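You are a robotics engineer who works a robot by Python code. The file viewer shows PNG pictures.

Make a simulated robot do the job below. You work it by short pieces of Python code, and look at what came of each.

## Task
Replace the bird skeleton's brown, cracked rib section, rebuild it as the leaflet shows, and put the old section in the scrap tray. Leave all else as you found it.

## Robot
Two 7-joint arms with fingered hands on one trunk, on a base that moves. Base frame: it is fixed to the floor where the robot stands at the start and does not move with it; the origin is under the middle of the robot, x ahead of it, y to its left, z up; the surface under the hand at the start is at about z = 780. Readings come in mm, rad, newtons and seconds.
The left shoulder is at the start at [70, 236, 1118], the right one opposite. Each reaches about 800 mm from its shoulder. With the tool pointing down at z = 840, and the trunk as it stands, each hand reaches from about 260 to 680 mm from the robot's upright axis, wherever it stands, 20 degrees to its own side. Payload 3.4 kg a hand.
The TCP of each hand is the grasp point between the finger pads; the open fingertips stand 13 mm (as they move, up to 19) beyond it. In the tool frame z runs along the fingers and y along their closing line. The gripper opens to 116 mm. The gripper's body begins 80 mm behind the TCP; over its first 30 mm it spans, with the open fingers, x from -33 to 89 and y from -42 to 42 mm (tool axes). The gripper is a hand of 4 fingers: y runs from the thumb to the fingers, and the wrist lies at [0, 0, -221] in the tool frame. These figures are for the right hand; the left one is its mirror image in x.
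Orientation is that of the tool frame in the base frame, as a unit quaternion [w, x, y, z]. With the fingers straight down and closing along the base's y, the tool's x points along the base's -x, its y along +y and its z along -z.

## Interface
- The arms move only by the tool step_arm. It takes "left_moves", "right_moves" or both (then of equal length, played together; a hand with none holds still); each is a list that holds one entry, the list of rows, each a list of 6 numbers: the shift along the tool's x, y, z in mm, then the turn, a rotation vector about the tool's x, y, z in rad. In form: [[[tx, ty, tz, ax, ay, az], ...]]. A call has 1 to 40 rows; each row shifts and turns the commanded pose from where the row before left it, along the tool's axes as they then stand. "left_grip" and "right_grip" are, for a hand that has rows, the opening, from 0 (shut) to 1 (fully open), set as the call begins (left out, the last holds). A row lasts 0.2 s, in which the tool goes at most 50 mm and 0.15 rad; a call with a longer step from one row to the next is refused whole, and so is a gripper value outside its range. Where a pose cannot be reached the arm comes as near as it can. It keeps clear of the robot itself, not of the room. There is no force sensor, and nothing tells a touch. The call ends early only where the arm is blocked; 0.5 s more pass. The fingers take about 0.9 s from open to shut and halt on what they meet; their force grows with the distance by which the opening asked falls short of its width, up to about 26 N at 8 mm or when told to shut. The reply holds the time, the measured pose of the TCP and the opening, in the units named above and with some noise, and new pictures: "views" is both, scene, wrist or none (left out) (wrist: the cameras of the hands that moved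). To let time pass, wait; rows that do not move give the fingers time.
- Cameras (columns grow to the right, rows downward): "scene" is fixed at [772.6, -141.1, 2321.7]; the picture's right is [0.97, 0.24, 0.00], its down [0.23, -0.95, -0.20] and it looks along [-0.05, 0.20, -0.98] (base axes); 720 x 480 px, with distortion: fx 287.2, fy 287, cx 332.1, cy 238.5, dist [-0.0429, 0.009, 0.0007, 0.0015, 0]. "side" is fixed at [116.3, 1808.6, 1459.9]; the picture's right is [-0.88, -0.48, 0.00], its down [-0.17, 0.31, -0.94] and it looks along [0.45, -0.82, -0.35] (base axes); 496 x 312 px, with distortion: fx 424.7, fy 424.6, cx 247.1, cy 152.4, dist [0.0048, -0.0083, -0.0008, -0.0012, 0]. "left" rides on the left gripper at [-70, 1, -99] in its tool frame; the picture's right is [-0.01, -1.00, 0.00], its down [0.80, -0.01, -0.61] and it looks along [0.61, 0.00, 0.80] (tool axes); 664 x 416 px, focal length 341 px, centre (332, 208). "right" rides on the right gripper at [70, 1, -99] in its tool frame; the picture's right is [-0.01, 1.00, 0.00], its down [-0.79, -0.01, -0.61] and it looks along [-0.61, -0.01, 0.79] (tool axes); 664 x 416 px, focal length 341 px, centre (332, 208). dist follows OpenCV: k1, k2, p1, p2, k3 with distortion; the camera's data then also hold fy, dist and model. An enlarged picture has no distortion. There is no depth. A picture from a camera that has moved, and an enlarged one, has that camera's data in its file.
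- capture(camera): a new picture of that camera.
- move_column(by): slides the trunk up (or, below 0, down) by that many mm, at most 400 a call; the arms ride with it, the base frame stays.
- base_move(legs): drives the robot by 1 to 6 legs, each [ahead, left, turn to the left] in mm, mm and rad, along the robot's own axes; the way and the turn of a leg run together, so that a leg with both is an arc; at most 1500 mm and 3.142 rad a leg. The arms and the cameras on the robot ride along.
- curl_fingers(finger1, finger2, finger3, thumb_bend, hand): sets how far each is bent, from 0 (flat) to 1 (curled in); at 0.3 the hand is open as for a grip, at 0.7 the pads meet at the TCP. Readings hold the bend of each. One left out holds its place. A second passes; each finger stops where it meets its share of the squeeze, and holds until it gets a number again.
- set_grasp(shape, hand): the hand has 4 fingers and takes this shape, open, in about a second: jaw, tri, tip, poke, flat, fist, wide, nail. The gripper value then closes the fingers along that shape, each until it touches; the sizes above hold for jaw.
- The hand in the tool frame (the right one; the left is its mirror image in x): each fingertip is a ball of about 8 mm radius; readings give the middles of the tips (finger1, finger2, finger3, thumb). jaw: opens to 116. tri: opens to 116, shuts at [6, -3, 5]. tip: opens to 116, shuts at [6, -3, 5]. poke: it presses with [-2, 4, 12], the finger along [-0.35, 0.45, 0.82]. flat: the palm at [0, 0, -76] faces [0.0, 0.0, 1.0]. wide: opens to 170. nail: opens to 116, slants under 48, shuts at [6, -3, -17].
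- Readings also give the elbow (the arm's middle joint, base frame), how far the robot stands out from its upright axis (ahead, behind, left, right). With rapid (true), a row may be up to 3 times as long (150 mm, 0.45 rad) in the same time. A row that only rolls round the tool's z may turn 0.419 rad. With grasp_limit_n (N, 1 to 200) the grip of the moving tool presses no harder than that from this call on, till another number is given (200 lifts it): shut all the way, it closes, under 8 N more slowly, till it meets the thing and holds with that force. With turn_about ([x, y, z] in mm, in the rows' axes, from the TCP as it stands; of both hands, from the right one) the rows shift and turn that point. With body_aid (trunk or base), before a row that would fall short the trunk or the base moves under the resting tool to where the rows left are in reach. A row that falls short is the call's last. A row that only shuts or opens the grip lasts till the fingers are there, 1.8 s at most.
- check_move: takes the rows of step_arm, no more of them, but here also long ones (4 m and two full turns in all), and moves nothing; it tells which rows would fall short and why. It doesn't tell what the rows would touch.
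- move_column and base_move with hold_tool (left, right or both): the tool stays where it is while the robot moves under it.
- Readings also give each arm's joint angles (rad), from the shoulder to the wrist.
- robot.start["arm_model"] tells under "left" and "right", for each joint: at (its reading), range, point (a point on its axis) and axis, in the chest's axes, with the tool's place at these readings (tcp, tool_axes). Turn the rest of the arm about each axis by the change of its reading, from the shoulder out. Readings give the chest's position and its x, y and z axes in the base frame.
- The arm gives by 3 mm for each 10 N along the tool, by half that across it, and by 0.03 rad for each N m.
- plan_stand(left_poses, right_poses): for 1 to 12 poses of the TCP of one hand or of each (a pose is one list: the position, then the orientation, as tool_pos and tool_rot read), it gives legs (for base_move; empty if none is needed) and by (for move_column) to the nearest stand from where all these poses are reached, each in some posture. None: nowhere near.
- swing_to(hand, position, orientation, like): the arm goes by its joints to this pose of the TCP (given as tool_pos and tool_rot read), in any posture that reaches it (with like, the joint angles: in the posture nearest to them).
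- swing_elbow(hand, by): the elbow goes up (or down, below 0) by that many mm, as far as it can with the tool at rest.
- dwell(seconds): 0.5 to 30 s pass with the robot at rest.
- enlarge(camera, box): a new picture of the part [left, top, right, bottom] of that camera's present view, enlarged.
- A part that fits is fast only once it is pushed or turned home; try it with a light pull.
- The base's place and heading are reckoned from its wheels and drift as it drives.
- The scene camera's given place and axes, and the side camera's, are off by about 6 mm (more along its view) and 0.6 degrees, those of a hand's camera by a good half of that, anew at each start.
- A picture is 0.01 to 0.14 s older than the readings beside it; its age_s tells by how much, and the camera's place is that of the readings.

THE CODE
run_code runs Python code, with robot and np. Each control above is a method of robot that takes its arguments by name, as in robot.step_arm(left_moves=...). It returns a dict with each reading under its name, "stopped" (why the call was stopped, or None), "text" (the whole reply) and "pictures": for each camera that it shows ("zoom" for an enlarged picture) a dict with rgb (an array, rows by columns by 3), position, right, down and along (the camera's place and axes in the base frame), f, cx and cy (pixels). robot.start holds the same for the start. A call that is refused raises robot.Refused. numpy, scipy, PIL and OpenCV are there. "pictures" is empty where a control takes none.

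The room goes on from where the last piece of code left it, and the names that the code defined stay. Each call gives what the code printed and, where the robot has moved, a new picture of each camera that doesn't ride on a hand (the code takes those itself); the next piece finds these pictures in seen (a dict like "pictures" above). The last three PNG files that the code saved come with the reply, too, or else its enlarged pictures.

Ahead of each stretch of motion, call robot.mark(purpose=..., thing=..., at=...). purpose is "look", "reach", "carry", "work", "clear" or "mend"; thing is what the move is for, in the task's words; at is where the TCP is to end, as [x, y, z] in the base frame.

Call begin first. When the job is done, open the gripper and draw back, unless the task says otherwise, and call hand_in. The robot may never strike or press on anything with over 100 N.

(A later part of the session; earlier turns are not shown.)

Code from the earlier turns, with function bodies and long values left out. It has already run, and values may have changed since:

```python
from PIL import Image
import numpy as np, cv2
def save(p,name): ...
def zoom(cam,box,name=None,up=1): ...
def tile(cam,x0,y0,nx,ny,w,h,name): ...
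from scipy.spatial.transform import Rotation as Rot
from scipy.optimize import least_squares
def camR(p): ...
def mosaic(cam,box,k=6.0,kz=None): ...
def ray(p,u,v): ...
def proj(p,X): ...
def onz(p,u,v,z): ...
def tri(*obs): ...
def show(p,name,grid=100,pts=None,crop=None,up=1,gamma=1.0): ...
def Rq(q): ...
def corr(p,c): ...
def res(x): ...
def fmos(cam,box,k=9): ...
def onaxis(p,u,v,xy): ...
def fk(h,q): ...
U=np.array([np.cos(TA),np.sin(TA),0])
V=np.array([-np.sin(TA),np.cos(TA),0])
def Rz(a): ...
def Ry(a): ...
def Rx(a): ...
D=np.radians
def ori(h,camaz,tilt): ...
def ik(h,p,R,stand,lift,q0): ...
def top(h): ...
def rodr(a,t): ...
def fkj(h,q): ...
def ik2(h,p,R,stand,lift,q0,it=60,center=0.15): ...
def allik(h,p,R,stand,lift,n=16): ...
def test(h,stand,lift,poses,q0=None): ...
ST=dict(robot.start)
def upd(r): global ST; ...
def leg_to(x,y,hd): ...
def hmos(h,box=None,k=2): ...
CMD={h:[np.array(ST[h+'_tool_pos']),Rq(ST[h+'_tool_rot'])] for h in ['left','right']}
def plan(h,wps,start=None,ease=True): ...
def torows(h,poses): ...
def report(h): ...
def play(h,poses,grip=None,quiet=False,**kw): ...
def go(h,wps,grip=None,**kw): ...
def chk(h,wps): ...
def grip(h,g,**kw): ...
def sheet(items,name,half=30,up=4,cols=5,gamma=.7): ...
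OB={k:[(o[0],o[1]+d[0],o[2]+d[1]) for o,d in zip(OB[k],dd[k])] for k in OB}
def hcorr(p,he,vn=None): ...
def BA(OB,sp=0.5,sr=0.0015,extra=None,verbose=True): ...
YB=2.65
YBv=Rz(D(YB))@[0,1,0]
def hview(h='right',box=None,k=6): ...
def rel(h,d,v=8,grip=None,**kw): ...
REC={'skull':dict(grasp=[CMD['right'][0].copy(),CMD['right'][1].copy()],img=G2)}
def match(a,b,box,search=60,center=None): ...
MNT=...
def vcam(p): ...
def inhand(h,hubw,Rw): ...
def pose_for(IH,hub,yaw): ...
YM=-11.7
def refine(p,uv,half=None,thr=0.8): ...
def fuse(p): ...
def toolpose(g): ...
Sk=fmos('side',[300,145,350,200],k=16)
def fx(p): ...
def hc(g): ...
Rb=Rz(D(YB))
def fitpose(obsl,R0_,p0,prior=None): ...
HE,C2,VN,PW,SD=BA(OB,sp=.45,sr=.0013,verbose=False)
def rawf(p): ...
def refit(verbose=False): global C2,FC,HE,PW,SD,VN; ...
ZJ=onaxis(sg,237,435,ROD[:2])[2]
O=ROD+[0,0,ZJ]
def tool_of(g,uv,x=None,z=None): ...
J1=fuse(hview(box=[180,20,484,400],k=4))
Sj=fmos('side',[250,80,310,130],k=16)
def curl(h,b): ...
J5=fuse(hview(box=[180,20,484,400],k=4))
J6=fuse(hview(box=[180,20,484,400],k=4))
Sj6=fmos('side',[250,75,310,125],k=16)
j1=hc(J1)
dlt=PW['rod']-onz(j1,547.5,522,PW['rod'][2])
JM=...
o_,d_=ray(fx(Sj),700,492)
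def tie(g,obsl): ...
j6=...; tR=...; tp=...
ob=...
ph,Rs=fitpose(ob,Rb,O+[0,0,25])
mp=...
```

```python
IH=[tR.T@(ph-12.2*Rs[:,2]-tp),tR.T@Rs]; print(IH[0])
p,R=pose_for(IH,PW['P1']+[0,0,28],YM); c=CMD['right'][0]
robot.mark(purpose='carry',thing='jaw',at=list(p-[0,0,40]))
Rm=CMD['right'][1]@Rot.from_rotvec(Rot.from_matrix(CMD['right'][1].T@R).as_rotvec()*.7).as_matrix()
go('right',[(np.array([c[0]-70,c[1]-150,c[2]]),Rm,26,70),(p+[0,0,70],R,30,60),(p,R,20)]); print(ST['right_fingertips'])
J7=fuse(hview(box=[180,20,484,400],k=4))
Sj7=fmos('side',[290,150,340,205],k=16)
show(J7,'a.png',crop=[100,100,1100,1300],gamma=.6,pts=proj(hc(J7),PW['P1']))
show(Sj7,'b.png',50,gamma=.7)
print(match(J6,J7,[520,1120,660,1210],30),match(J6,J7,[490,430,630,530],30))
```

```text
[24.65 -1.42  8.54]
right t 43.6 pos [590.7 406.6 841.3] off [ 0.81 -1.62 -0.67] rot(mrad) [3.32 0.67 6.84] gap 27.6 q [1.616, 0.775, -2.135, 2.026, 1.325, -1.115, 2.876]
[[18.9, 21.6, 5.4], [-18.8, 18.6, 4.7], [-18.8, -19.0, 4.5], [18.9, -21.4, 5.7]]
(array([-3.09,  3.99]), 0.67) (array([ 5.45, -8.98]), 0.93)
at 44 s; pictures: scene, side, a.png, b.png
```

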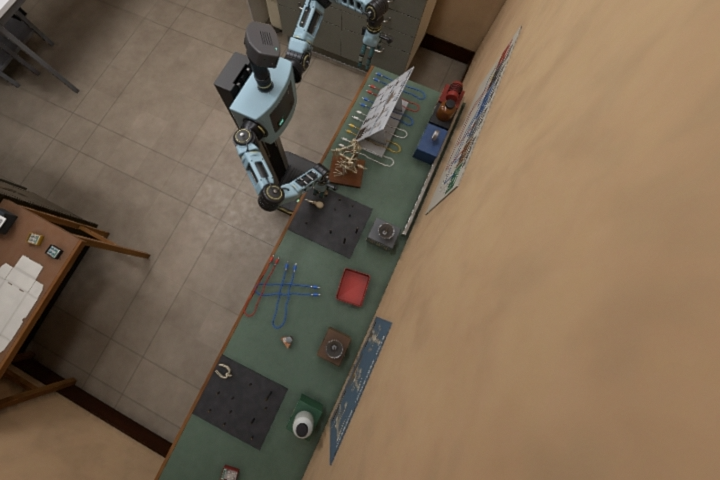

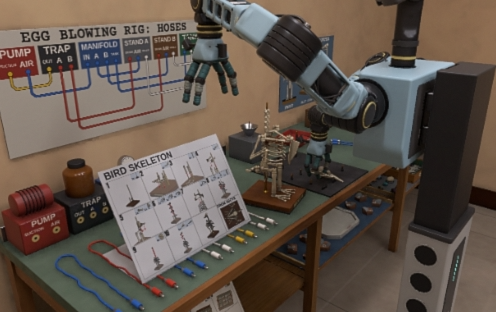

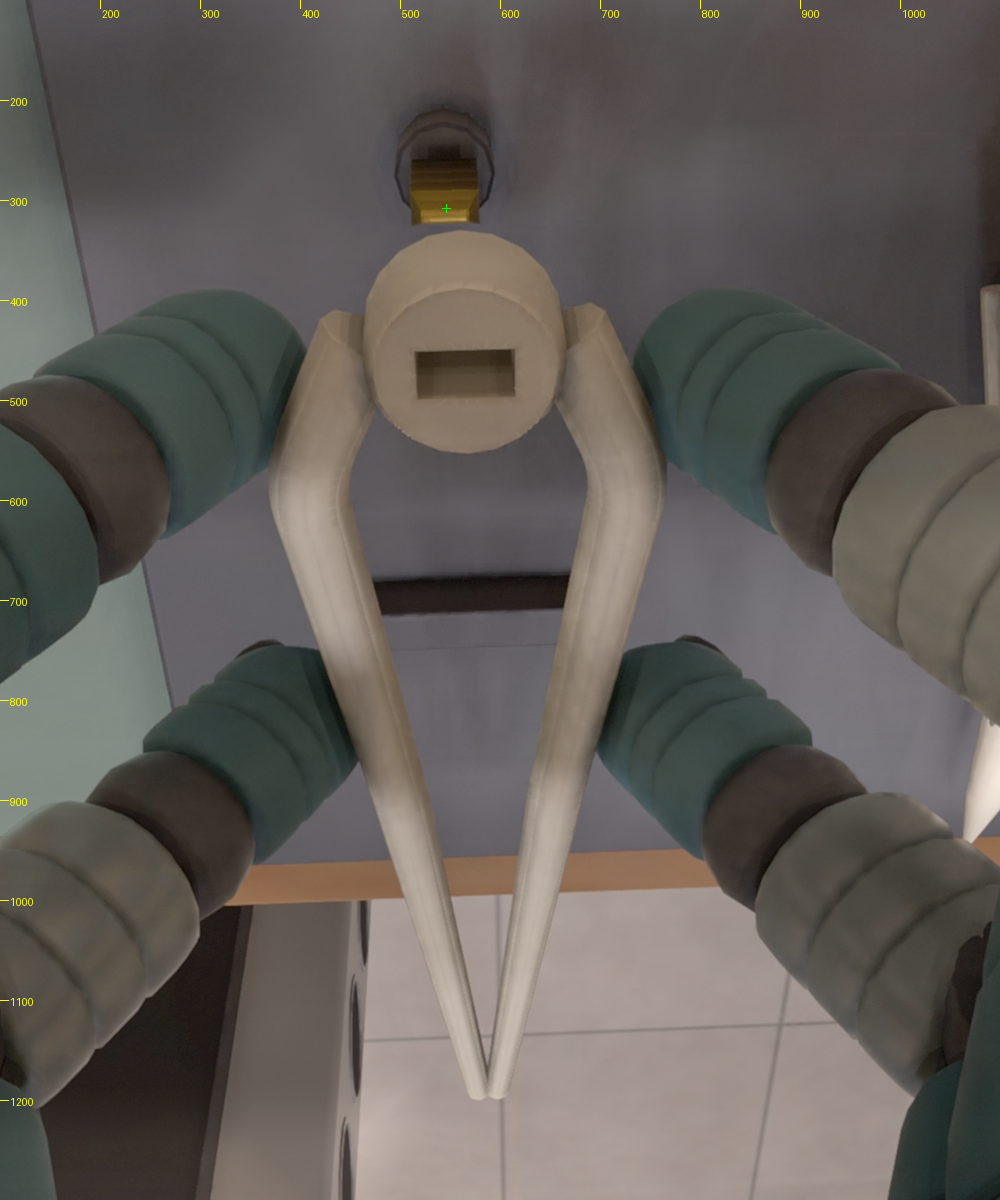

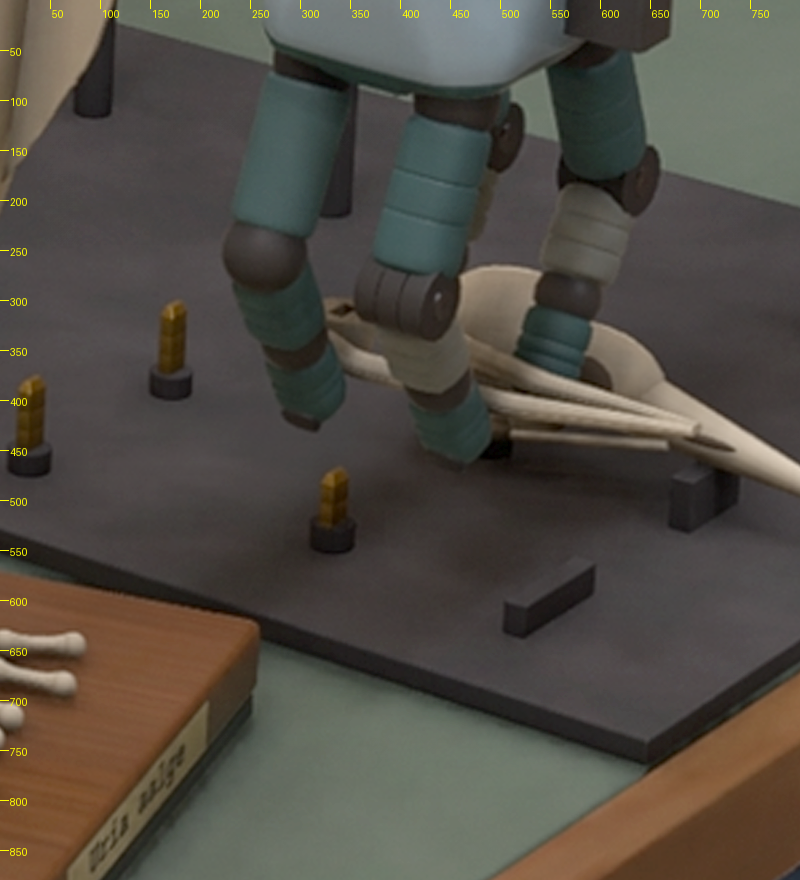

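```python
sheet([('bl',J7,(515,451)),('br',J7,(614,448)),('fl',J7,(518,498)),('fr',J7,(613,496)),('tip',J7,(589,1194)),('rootL',J7,(435,409)),('rootR',J7,(691,403)),('peg',J7,(545,316)),('S',Sj7,(697,430)),('Shole',Sj7,(343,310)),('Speg',Sj7,(336,471))],'a.png',cols=6)
```

```text
at 44 s; pictures: a.png
```

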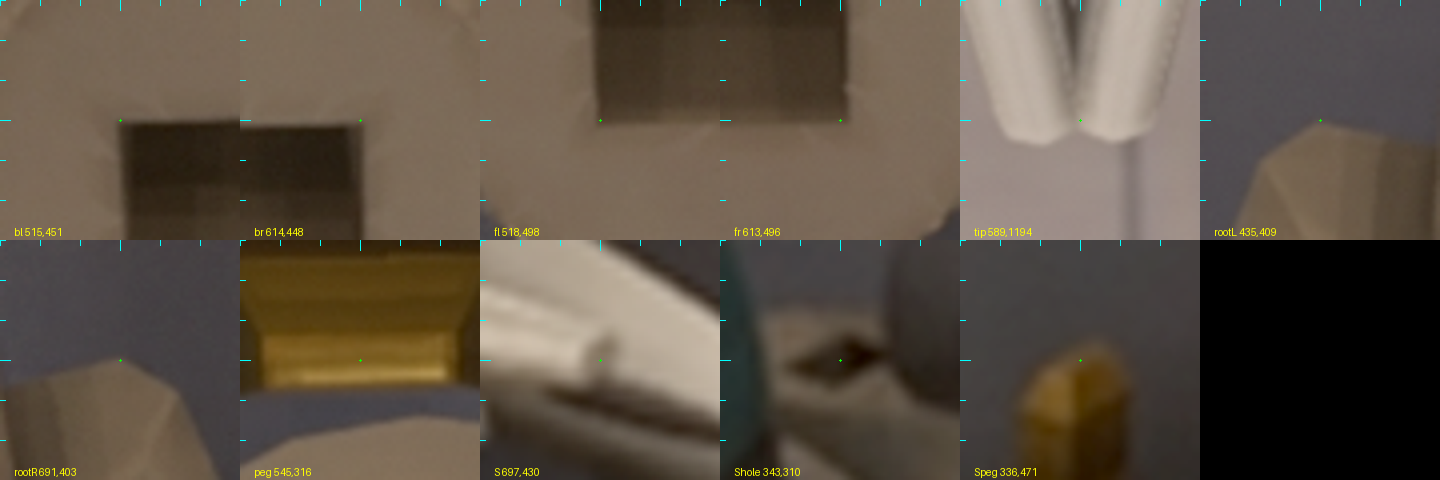

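```python
OB['P1']+=[(J7,544,316),(rawf(Sj7),335.5,471)]; OB['P2'].append((rawf(Sk),334,459.5))
refit(); print(PW['P1'],PW['P2'],PW['rod'],VN[J7['t']])
j7=hc(J7); tp,tR=toolpose(J7); sj=fx(Sj7); print(tp-J7['cp'],proj(j7,PW['P1']),proj(sj,PW['P1']))
ob=[(j7,JM['bl'],(515,452),1),(j7,JM['br'],(614.5,449),1),(j7,[-1.95,3.8,0],(517,499),2),(j7,[-1.95,-3.8,0],(615.3,496.7),2),(j7,JM['tipL'],(579.5,1194.5),1.5),(j7,JM['tipR'],(597.5,1194),1.5),(j7,JM['rootL'],(435,409.5),2),(j7,JM['rootR'],(691,402.5),2),(sj,JM['tipS'],(696.5,430),1.5),(sj,[0,0,0],(342.5,310),1)]
ph,Rs=fitpose(ob,Rz(D(YM)),PW['P1']+[0,0,40]); hb=ph-12.2*Rs[:,2]; print(Rz(D(YM)).T@(hb-PW['P1']),Rot.from_matrix(Rs).as_euler('ZYX',degrees=True))
e1=onz(j7,250,998,780); e2=onz(j7,1090,955,780); e=onz(j7,230,965,781)-onz(j7,780,950,781); print('edge yaw',np.degrees(np.arctan2(e[1],e[0]))-90)
```

```text
[614.1  404.1  805.33] [599.42 333.67 805.11] [ 722.31  573.87 1126.57] [ 0.32 -0.18 -0.12 -0.   -0.   -0.  ]
[ 0.23 -1.18 -0.38] [544.05 315.82] [334.85 470.54]
res [-1.6 -0.1  0.8 -0.9 -0.2  0.3  0.5 -0.5 -0.6  0.5  0.7  0.1  0.7  1.9  1.1  0.5 -0.6  1.2 -0.7  0.2]
sd [0.09 0.05 0.2  0.84 0.21 0.08]
[ 1.46 -1.39 27.85] [-11.94   0.6    0.95]
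edge yaw -12.841746788615453
at 44 s; pictures: none, as the robot has not moved
```

```python
IH=[tR.T@(hb-tp),tR.T@Rs]
d=PW['P1']+[0,0,2.5]-hb; c=CMD['right'][0]
go('right',[(c+d+[0,0,8],None,10,4),(c+d,None,5)])
J8=fuse(hview(box=[180,20,484,400],k=4)); Sj8=fmos('side',[290,150,340,205],k=16)
m1=match(J7,J8,[490,430,630,530],30); print(m1,match(J7,J8,[520,1120,660,1210],30))
tp,tR=toolpose(J8); hb=tp+tR@IH[0]; Rs=tR@IH[1]
show(J8,'a.png',20,crop=[400,200,720,580],up=3,gamma=.6,pts=proj(hc(J8),np.array([hb,hb-[0,0,16],hb-[0,0,16]+1.7*U])))
show(Sj8,'b.png',20,crop=[260,360,460,580],up=5,gamma=.7,pts=proj(fx(Sj8),np.array([hb+12.2*Rs[:,2],PW['P1']+[0,0,14.7],PW['P1']])))
```

```text
right t 44.9 pos [589.8 407.9 816.5] off [ 1.06 -1.97 -0.11] rot(mrad) [-0.65  1.06  4.84] gap 27.6 q [1.515, 0.763, -2.098, 1.983, 1.257, -1.11, 2.883]
(array([ 0.07, -0.09]), 1.0) (array([-0.03, -0.05]), 0.96)
at 45 s; pictures: scene, side, a.png, b.png
```

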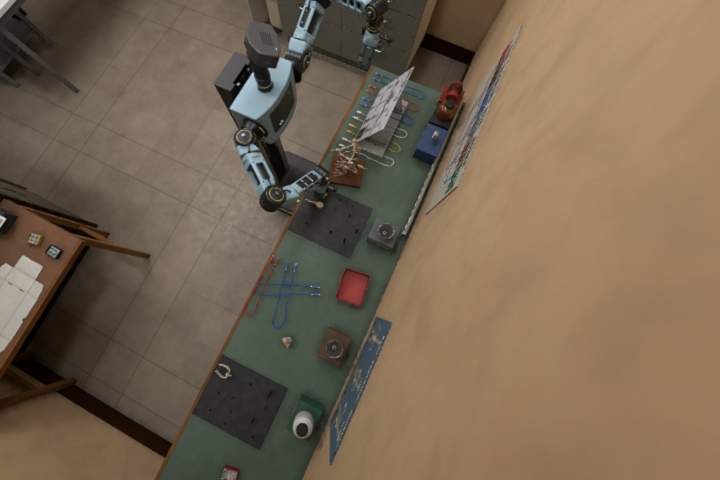

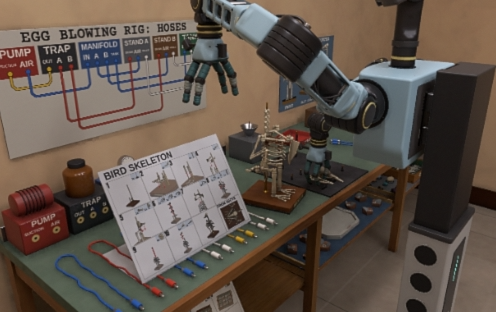

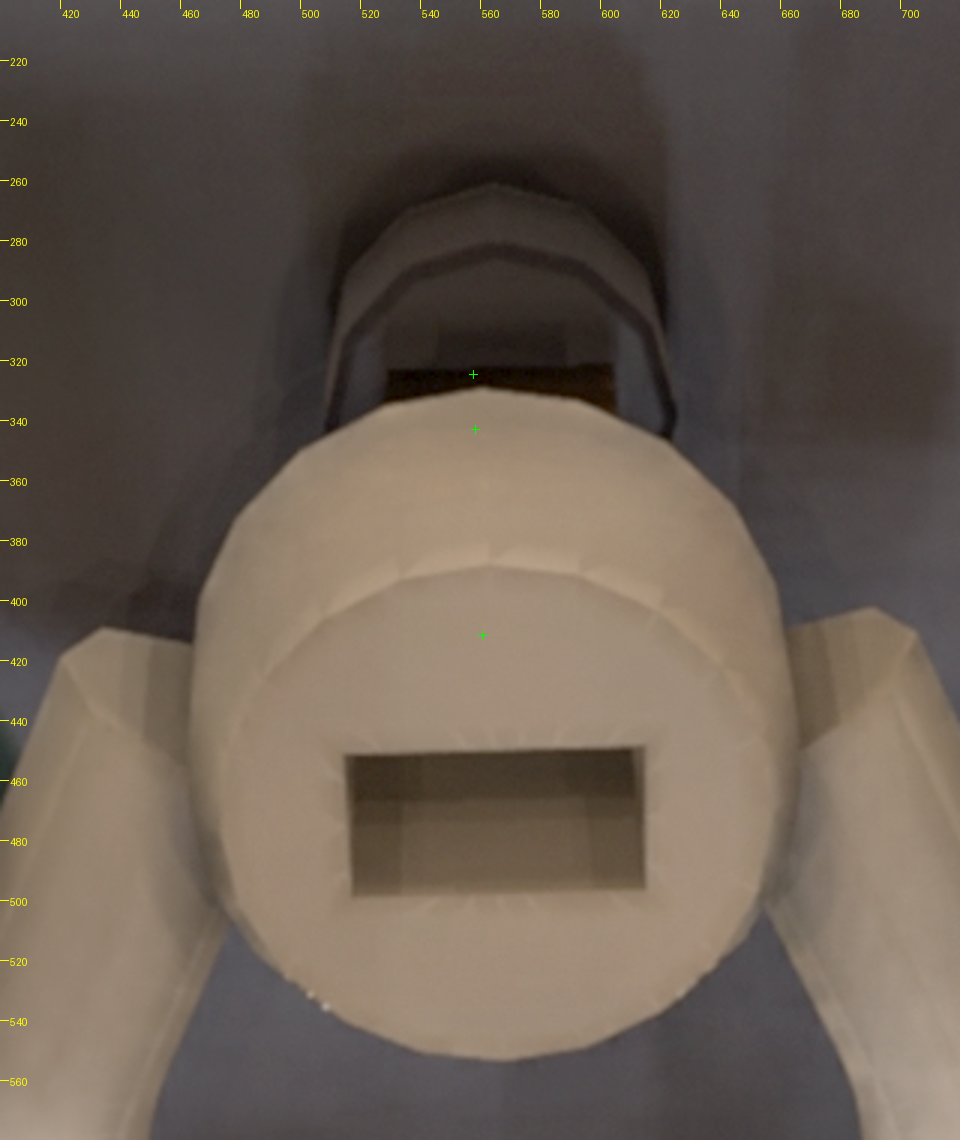

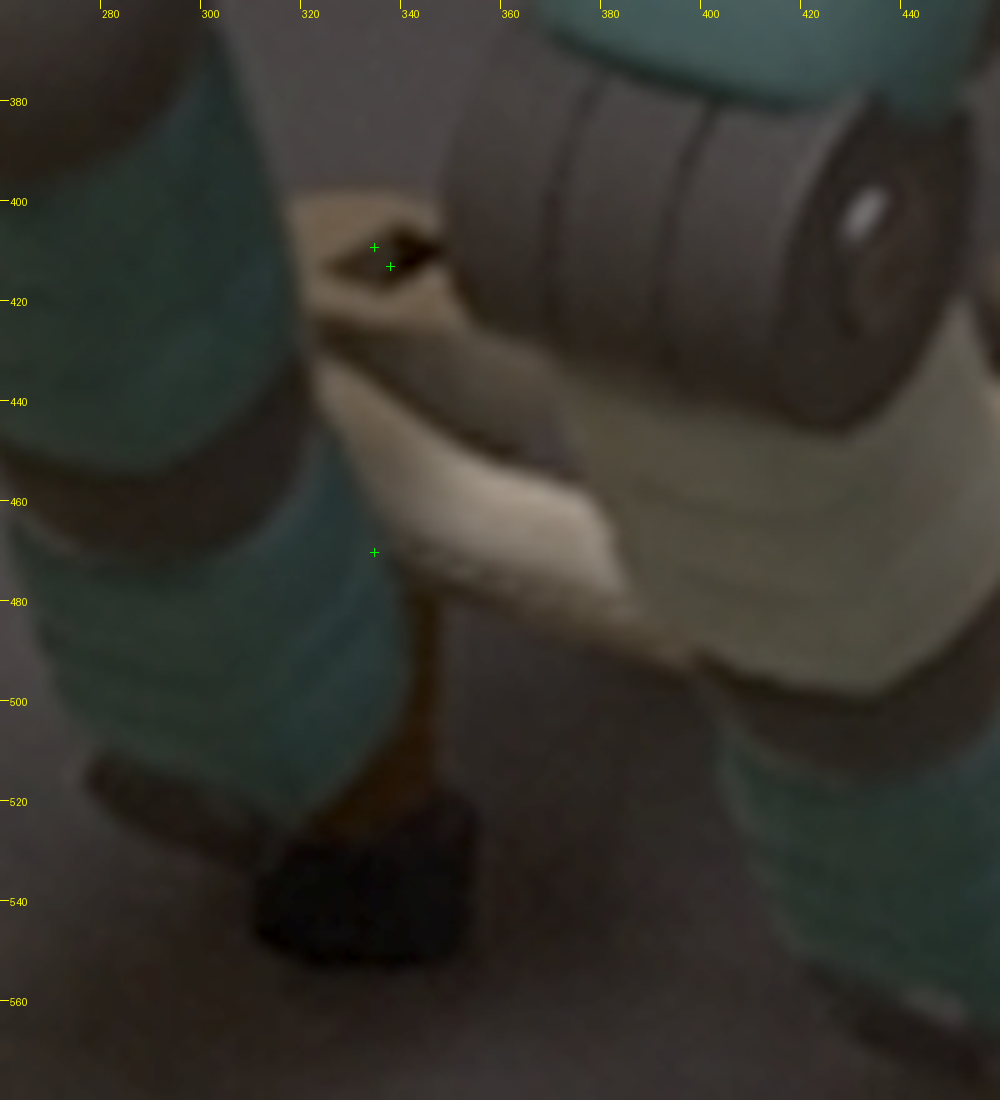

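```python
c=CMD['right'][0]+0.3*U-0.75*V
go('right',[(c-[0,0,1],None,2),(c-[0,0,14.5],None,3)])
J9=fuse(hview(box=[180,20,484,400],k=4)); Sj9=fmos('side',[290,150,340,205],k=16)
show(J9,'a.png',crop=[250,200,900,1250],gamma=.6,up=.9)
show(Sj9,'b.png',50,crop=[220,360,780,680],up=2,gamma=.6)
```

```text
right t 46.4 pos [588.9 407.8 802.1] off [ 0.02 -1.28 -0.01] rot(mrad) [1.33 0.93 8.83] gap 27.6 q [1.482, 0.749, -2.103, 1.951, 1.234, -1.086, 2.883]
at 46 s; pictures: scene, side, a.png, b.png
```

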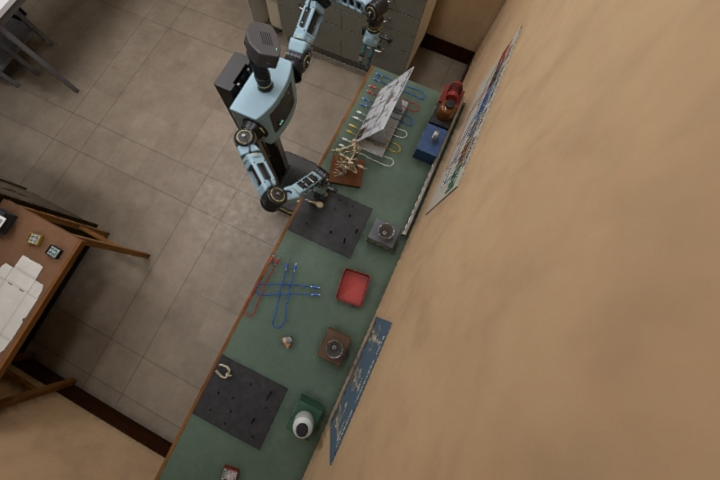

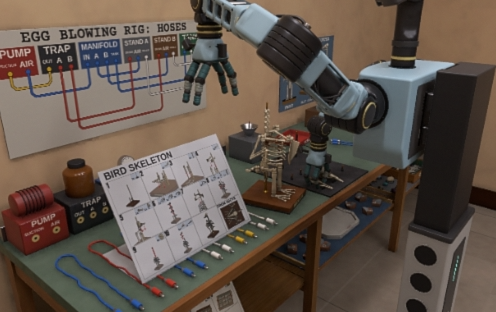

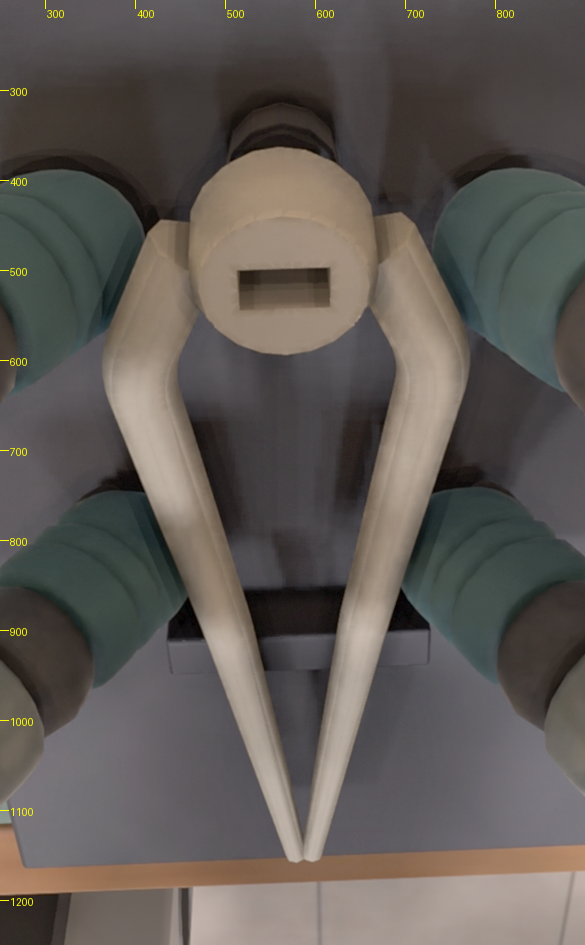

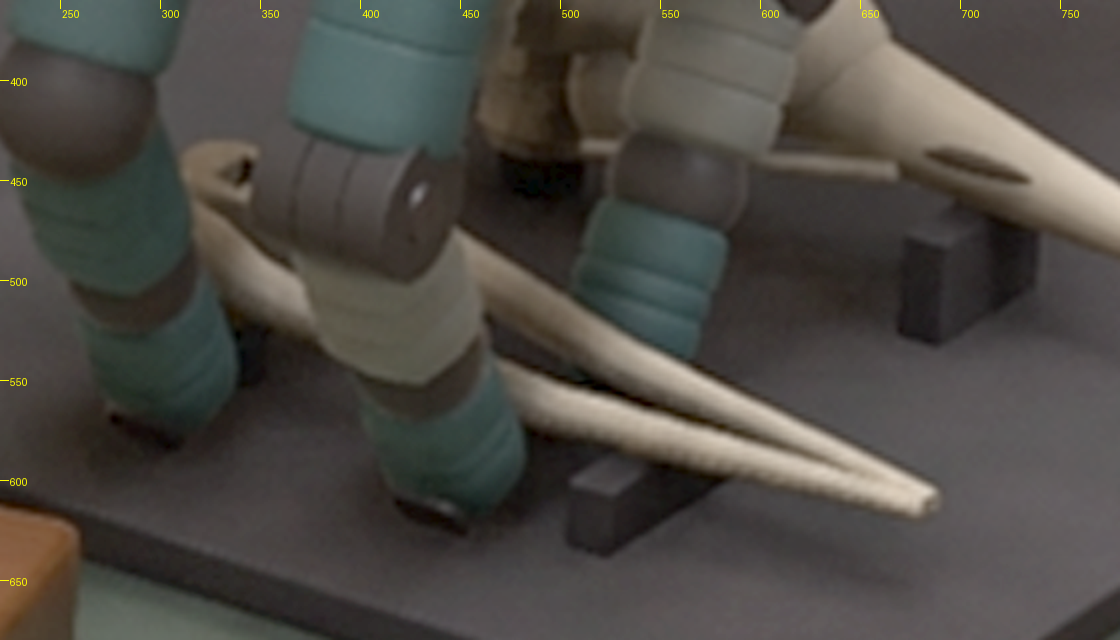

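```python
REC['jaw'].update(park=[CMD['right'][0].copy(),CMD['right'][1].copy()])
robot.mark(purpose='clear',thing='jaw',at=list(CMD['right'][0]+[0,0,50]))
grip('right',0.34)
J10=fuse(hview(box=[180,20,484,400],k=4)); Sj10=fmos('side',[290,150,340,205],k=16)
show(J10,'a.png',crop=[250,200,900,1250],gamma=.6,up=.9)
show(Sj10,'b.png',50,crop=[220,360,780,680],up=2,gamma=.6)
```

```text
right t 47.7 pos [588.6 407.7 801.9] off [-0.28 -1.38 -0.21] rot(mrad) [1.33 0.89 6.84] gap 40.0 q [1.482, 0.749, -2.103, 1.951, 1.232, -1.086, 2.883]
at 48 s; pictures: scene, side, a.png, b.png
```

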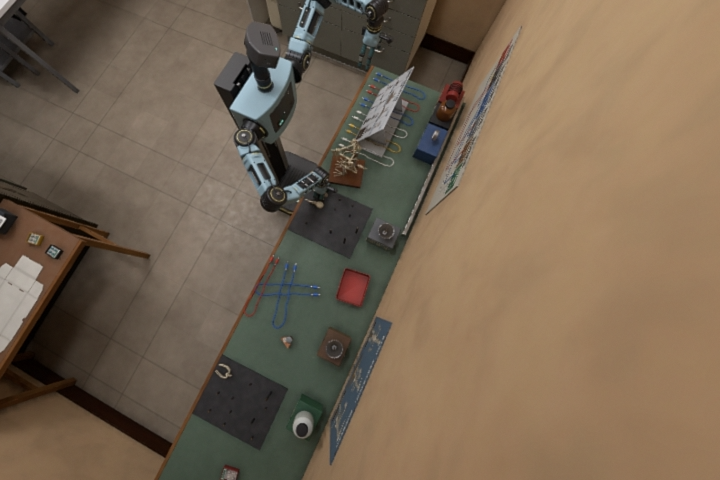

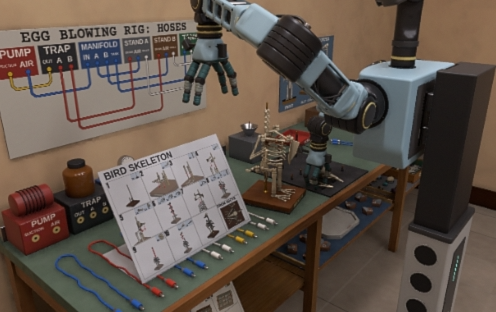

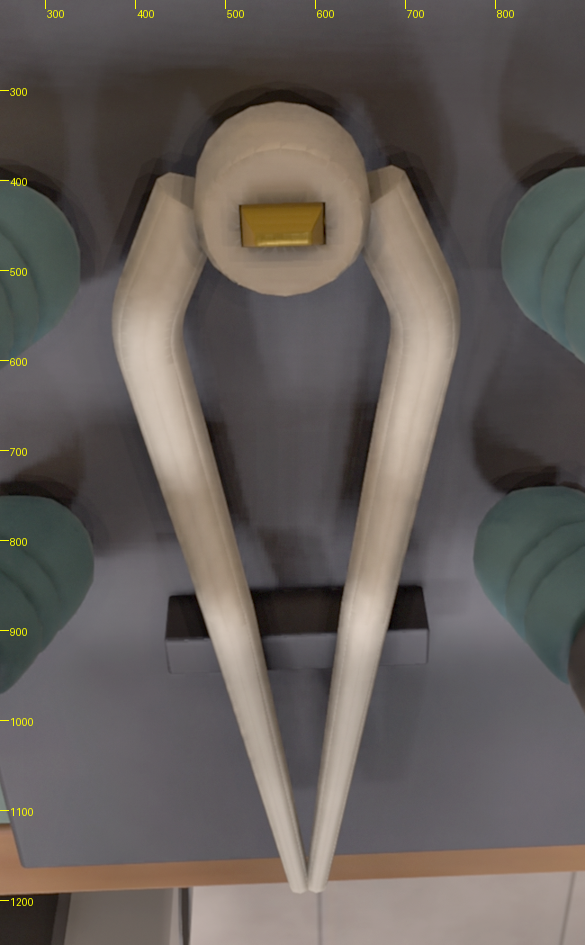

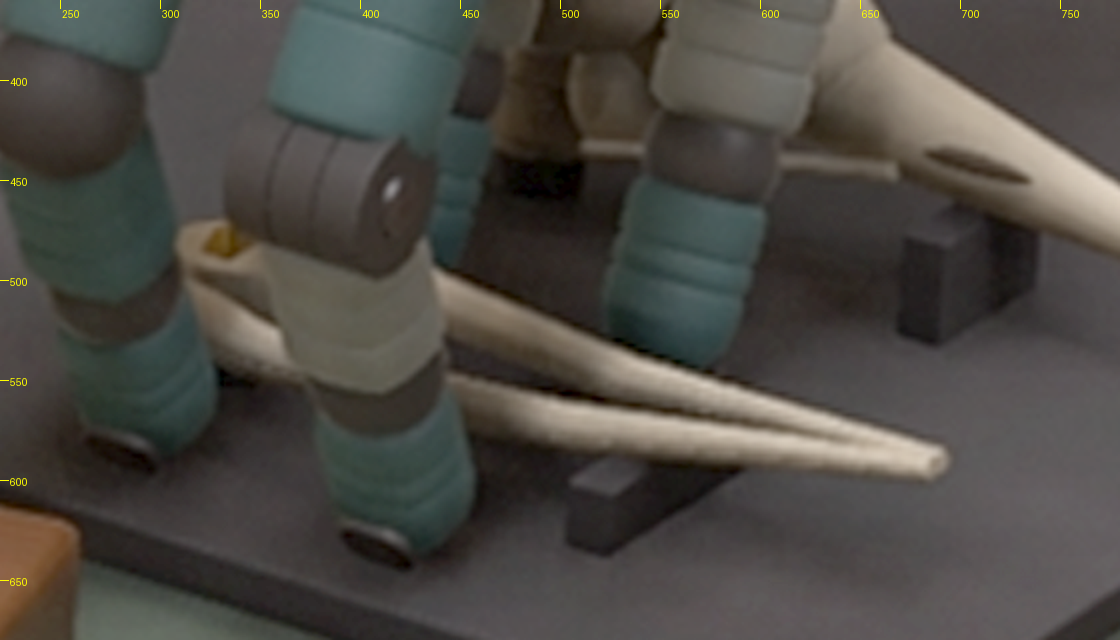

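```python
REC['jaw']['parkimg']=J10
ROD=PW['rod']*[1,1,0]; ZJ=PW['rod'][2]-13.0; O=ROD+[0,0,ZJ]
PIN=np.array([-19,0,5.]); TILT=40.7
def pinch_pose(pt,az,tilt=TILT,h='right'):
    R=ori(h,az,tilt); return np.array(pt,float)-R@(PIN*[1 if h=='right' else -1,1,1]),R
ZV=[ZJ-12.2-9.05-18.1*i for i in range(4)]; print(ZV)
p,R=pinch_pose(ROD+[0,0,ZV[0]+50],YB+45); c=CMD['right'][0]
print(p+R@MNT['right'][0]-ROD)
robot.mark(purpose='reach',thing='top neck bone',at=list(p-[0,0,50]))
wps=[(c+[0,0,50],None,18,20),(np.array([665,440,1165]),ori('right',35,30),42,70),(p,R,35)]
chk('right',wps)
go('right',wps)
V0=fuse(hview(box=[232,120,432,330],k=6)); show(V0,'a.png')
Sv=fmos('side',[250,60,330,130],k=12); show(Sv,'b.png',gamma=.8)
```

```text
[np.float64(1092.3183462917661), np.float64(1074.2183462917662), np.float64(1056.118346291766), np.float64(1038.0183462917662)]
[   1.17   -0.09 1279.32]
17 rows
every row is in reach
right fingertips at the last pose, as now bent (base frame): [[763.0, 576.0, 1167.0], [743.0, 555.0, 1142.0], [699.0, 594.0, 1143.0], [721.0, 613.0, 1166.0]]
right t 51.6 pos [ 730.2  581.6 1159.1] off [ 0.38 -0.5   0.6 ] rot(mrad) [-0.84  2.16  2.59] gap 38.6 q [1.888, 0.632, -1.58, 1.894, 1.689, -0.967, 1.847]
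at 52 s; pictures: scene, side, a.png, b.png
```

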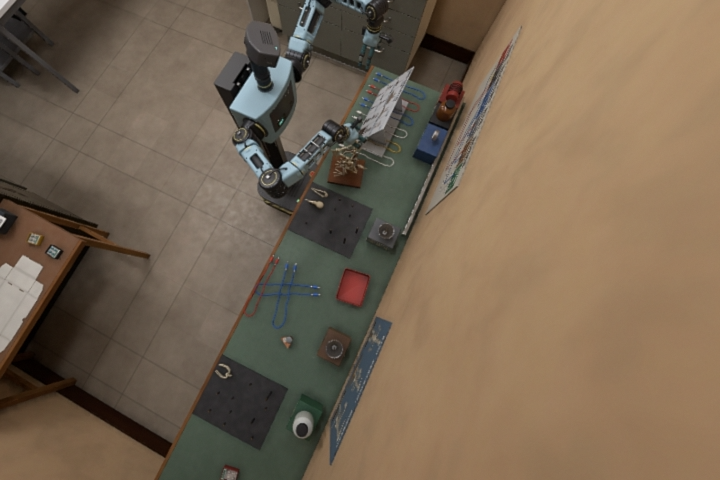

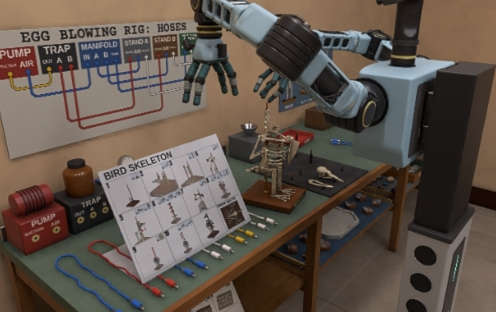

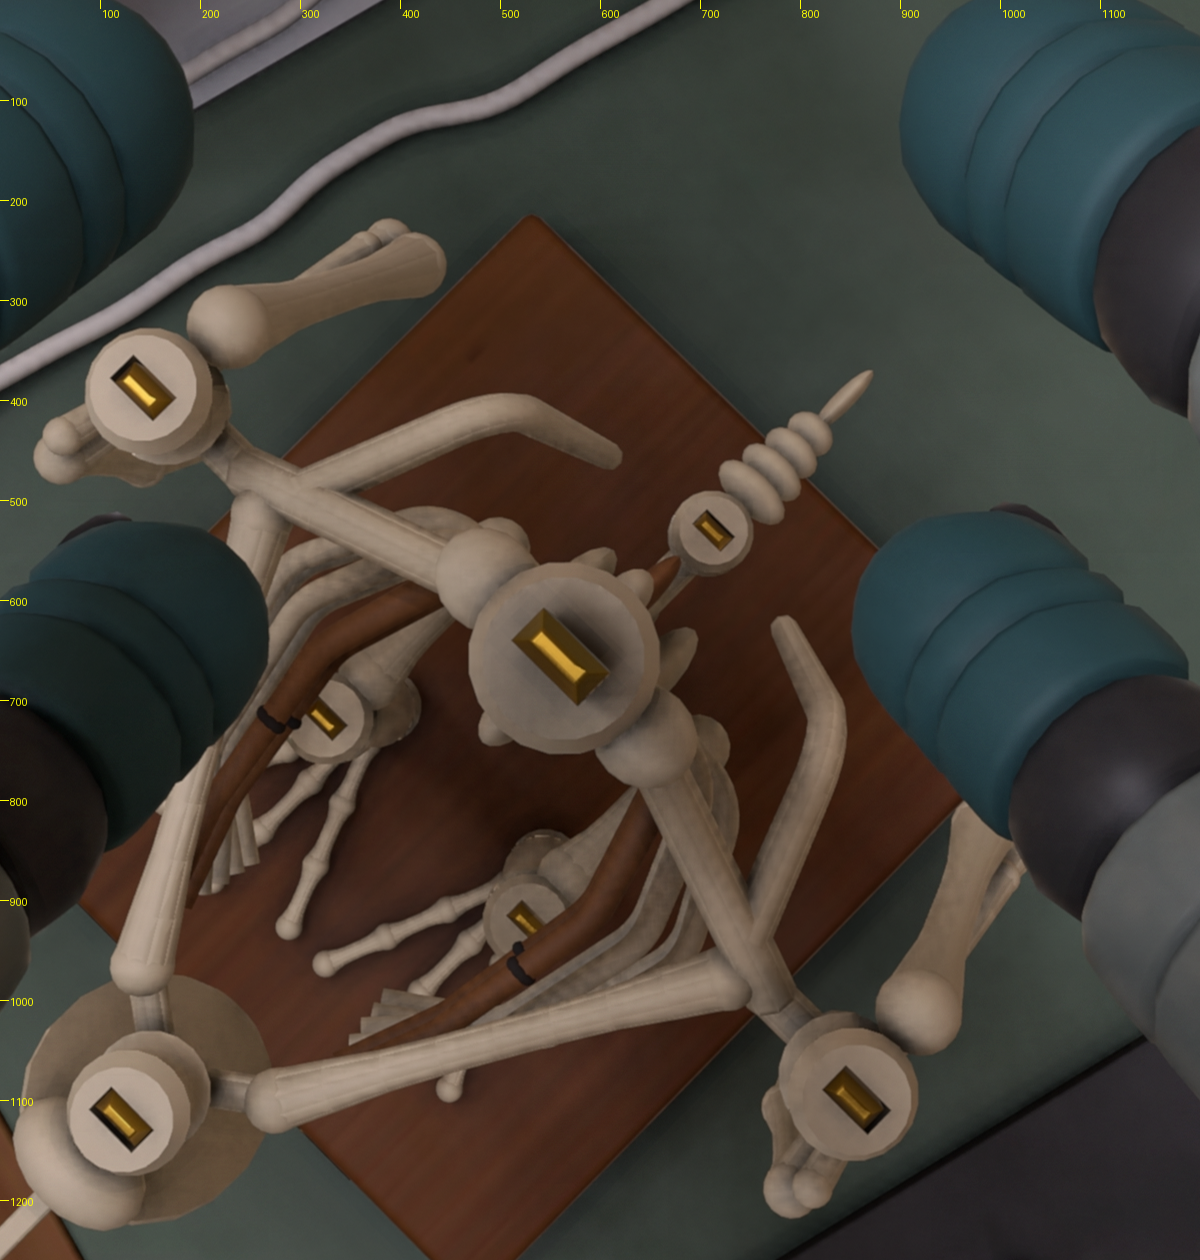

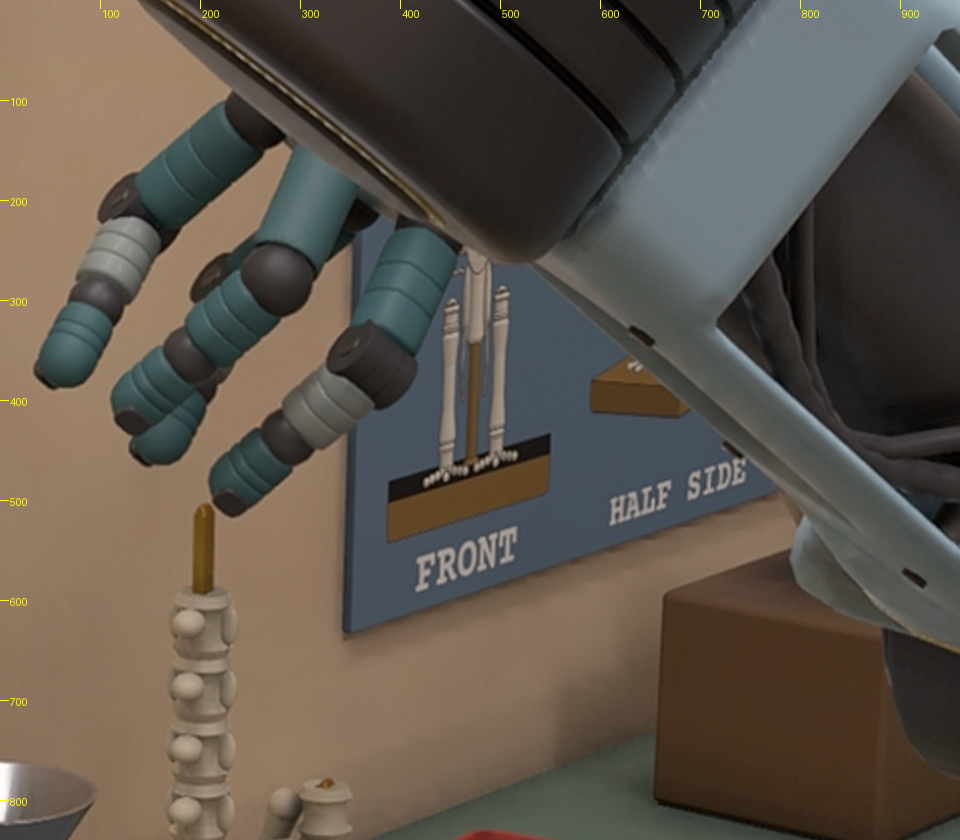

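```python
for k,uv in {'rod':(560,657),'wingL':(140,388),'wingR':(857,1100),'stern':(119,1121)}.items():
    q=refine(V0,uv,40,.85); print(k,q); OB[k].append((V0,*(uv if k in('wingR','stern') else q)))
sheet([(k,V0,OB[k][-1][1:]) for k in ['rod','wingL','wingR','stern']],'c.png',half=45,up=3,cols=4)
refit(True); print({k:PW[k] for k in ['rod','wingL','P1','P3']})
```

```text
rod [558. 655.]
wingL [139. 390.]
wingR [ 851.5 1102.5]
stern [ 119.  1118.5]
cost 35.324815075879464 dof 117 he [ 1.87  1.48 -1.66] [3.41 2.99 3.12] sd [0.32 0.49 0.72] [0.9  1.19 1.51]
VN [[-0.06  0.38 -0.16  0.57  0.3   1.02]
 [-0.34 -0.3   0.13 -1.11  0.52  0.18]
 [ 0.03  0.4  -0.12  0.46  0.71 -0.07]
 [ 0.09  0.34  0.15  0.61 -0.65 -0.01]
 [-0.18 -0.07  0.29 -0.23  0.05  0.11]
 [ 0.12 -0.84  0.34 -0.48 -0.4  -0.13]
 [-0.2   0.17  0.09  0.1   0.1   0.02]
 [ 0.19  0.12 -0.25 -0.29 -0.12  0.52]
 [ 0.38 -0.22 -0.14 -0.06 -0.08 -0.04]
 [-0.05  0.01 -0.33  1.07  0.25 -1.43]]
{'rod': array([ 721.98,  573.96, 1128.93]), 'wingL': array([ 705.1 ,  633.23, 1036.36]), 'P1': array([614.01, 404.17, 808.04]), 'P3': array([694.11, 397.39, 812.38])}
at 52 s; pictures: c.png
```

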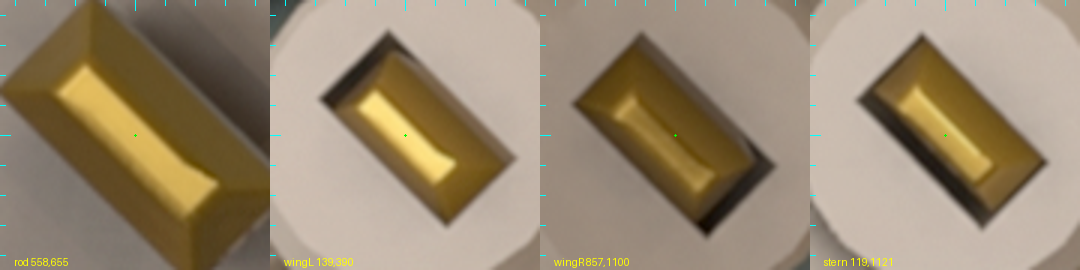

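```python
for k,uv in {'rod':(558.3,656.3),'wingL':(139.2,390.3),'wingR':(852.7,1103.3),'stern':(119.5,1120.5)}.items(): OB[k][-1]=(V0,*uv)
refit(); print({k:PW[k] for k in ['rod','wingL','P1','P3']},HE)
ROD=PW['rod']*[1,1,0]; ZJ=PW['rod'][2]-13.0; O=ROD+[0,0,ZJ]; ZV=[ZJ-12.2-9.05-18.1*i for i in range(4)]
tp,tR=toolpose(V0); off=tp-V0['cp']; print('off',off,'finger mid',tool_of(V0,(560,630),x=-19),'pin px',proj(hc(V0),tp+tR@PIN))
p,R=pinch_pose(ROD+[0,0,ZV[0]],YB+45)
go('right',[(p-off,R,14)])
V1=fuse(hview(box=[232,150,432,300],k=6)); tp,tR=toolpose(V1); T_=tp+np.array(ST['right_fingertips'])@tR.T
show(V1,'a.png',pts=proj(hc(V1),np.vstack([T_[1:3],tp+tR@PIN])))
Sv1=fmos('side',[250,80,300,125],k=16); show(Sv1,'b.png',gamma=.8,pts=proj(Sv1,np.vstack([T_,ROD+[0,0,ZV[0]]])))
```

```text
{'rod': array([ 722.17,  573.91, 1128.8 ]), 'wingL': array([ 705.13,  633.27, 1035.82]), 'P1': array([613.81, 404.18, 807.19]), 'P3': array([693.96, 397.34, 811.55])} [ 1.98  1.25 -1.31  0.    0.    0.  ]
off [ 0.84 -0.04  0.27] finger mid [-19.    -0.39   6.9 ] pin px [565.4  648.02]
right t 53.0 pos [ 729.6  581.1 1110.8] off [ 0.76 -1.09  0.34] rot(mrad) [-0.52  0.25 -1.76] gap 38.6 q [1.84, 0.651, -1.667, 1.951, 1.588, -0.869, 1.888]
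at 53 s; pictures: scene, side, a.png, b.png
```

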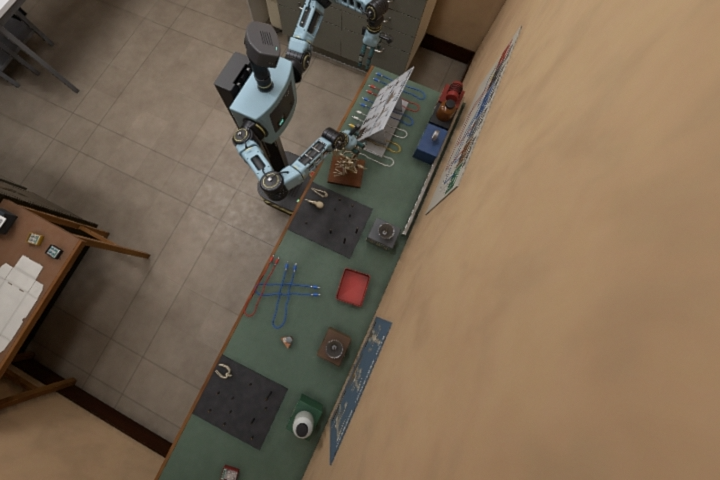

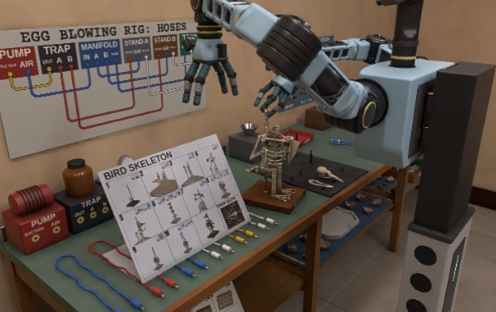

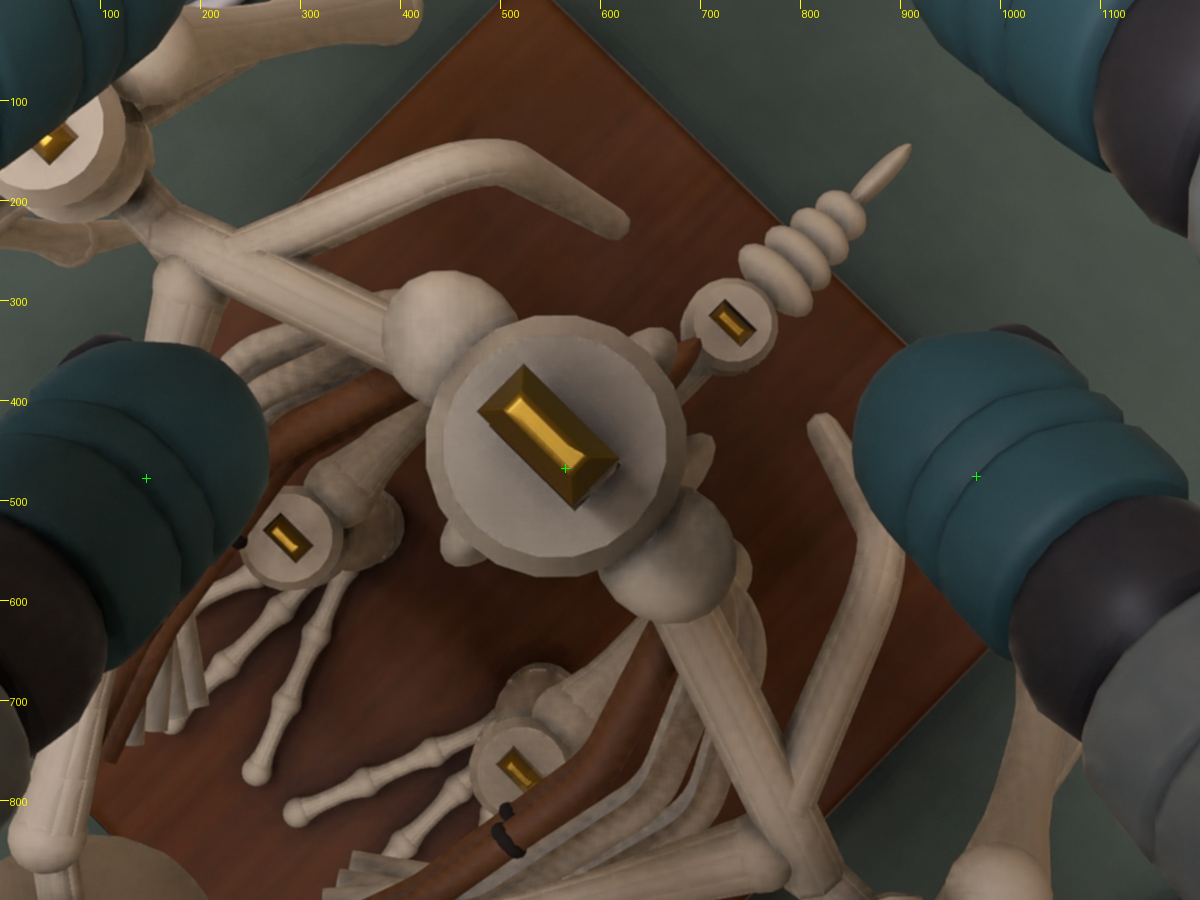

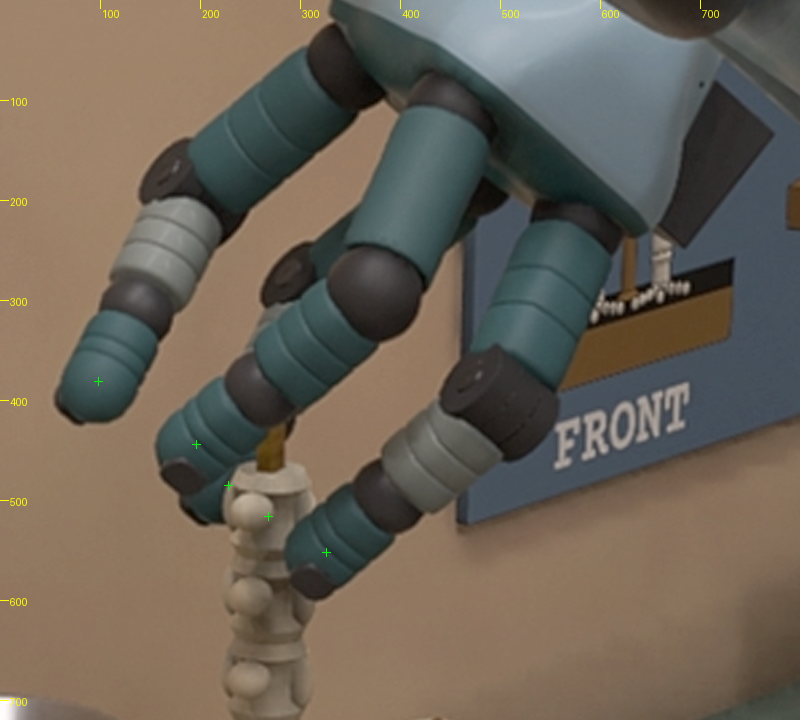

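```python
def camdirs(h='right'):
    R=CMD[h][1]@MNT[h][1]; r=R[:,0]*[1,1,0]; d=R[:,1]*[1,1,0]; return r/np.linalg.norm(r),d/np.linalg.norm(d)
r_,d_=camdirs(); rel('right',-0.6*d_-0.3*r_,v=2)
r=upd(robot.curl_fingers(finger2=.67,finger3=.67,hand='right')); print(ST['t'],ST['right_fingertips'],ST['right_bend'])
V2=fuse(hview(box=[232,150,432,300],k=6)); show(V2,'a.png')
Sv2=fmos('side',[250,80,300,125],k=16); show(Sv2,'b.png',50,crop=[120,380,420,680],up=3,gamma=.8)
```

```text
right t 53.5 pos [ 728.6  582.6 1108.4] off [-0.43 -0.23 -2.06] rot(mrad) [-1.16 -0.03 -0.05] gap 38.6 q [1.84, 0.649, -1.667, 1.95, 1.585, -0.867, 1.89]
54.9 [[18.8, 28.2, 4.9], [-19.0, 25.1, 5.6], [-19.1, -25.8, 5.1], [18.7, -28.3, 4.7]] [0.56, 0.58, 0.58, 0.57]
at 55 s; pictures: scene, side, a.png, b.png
```

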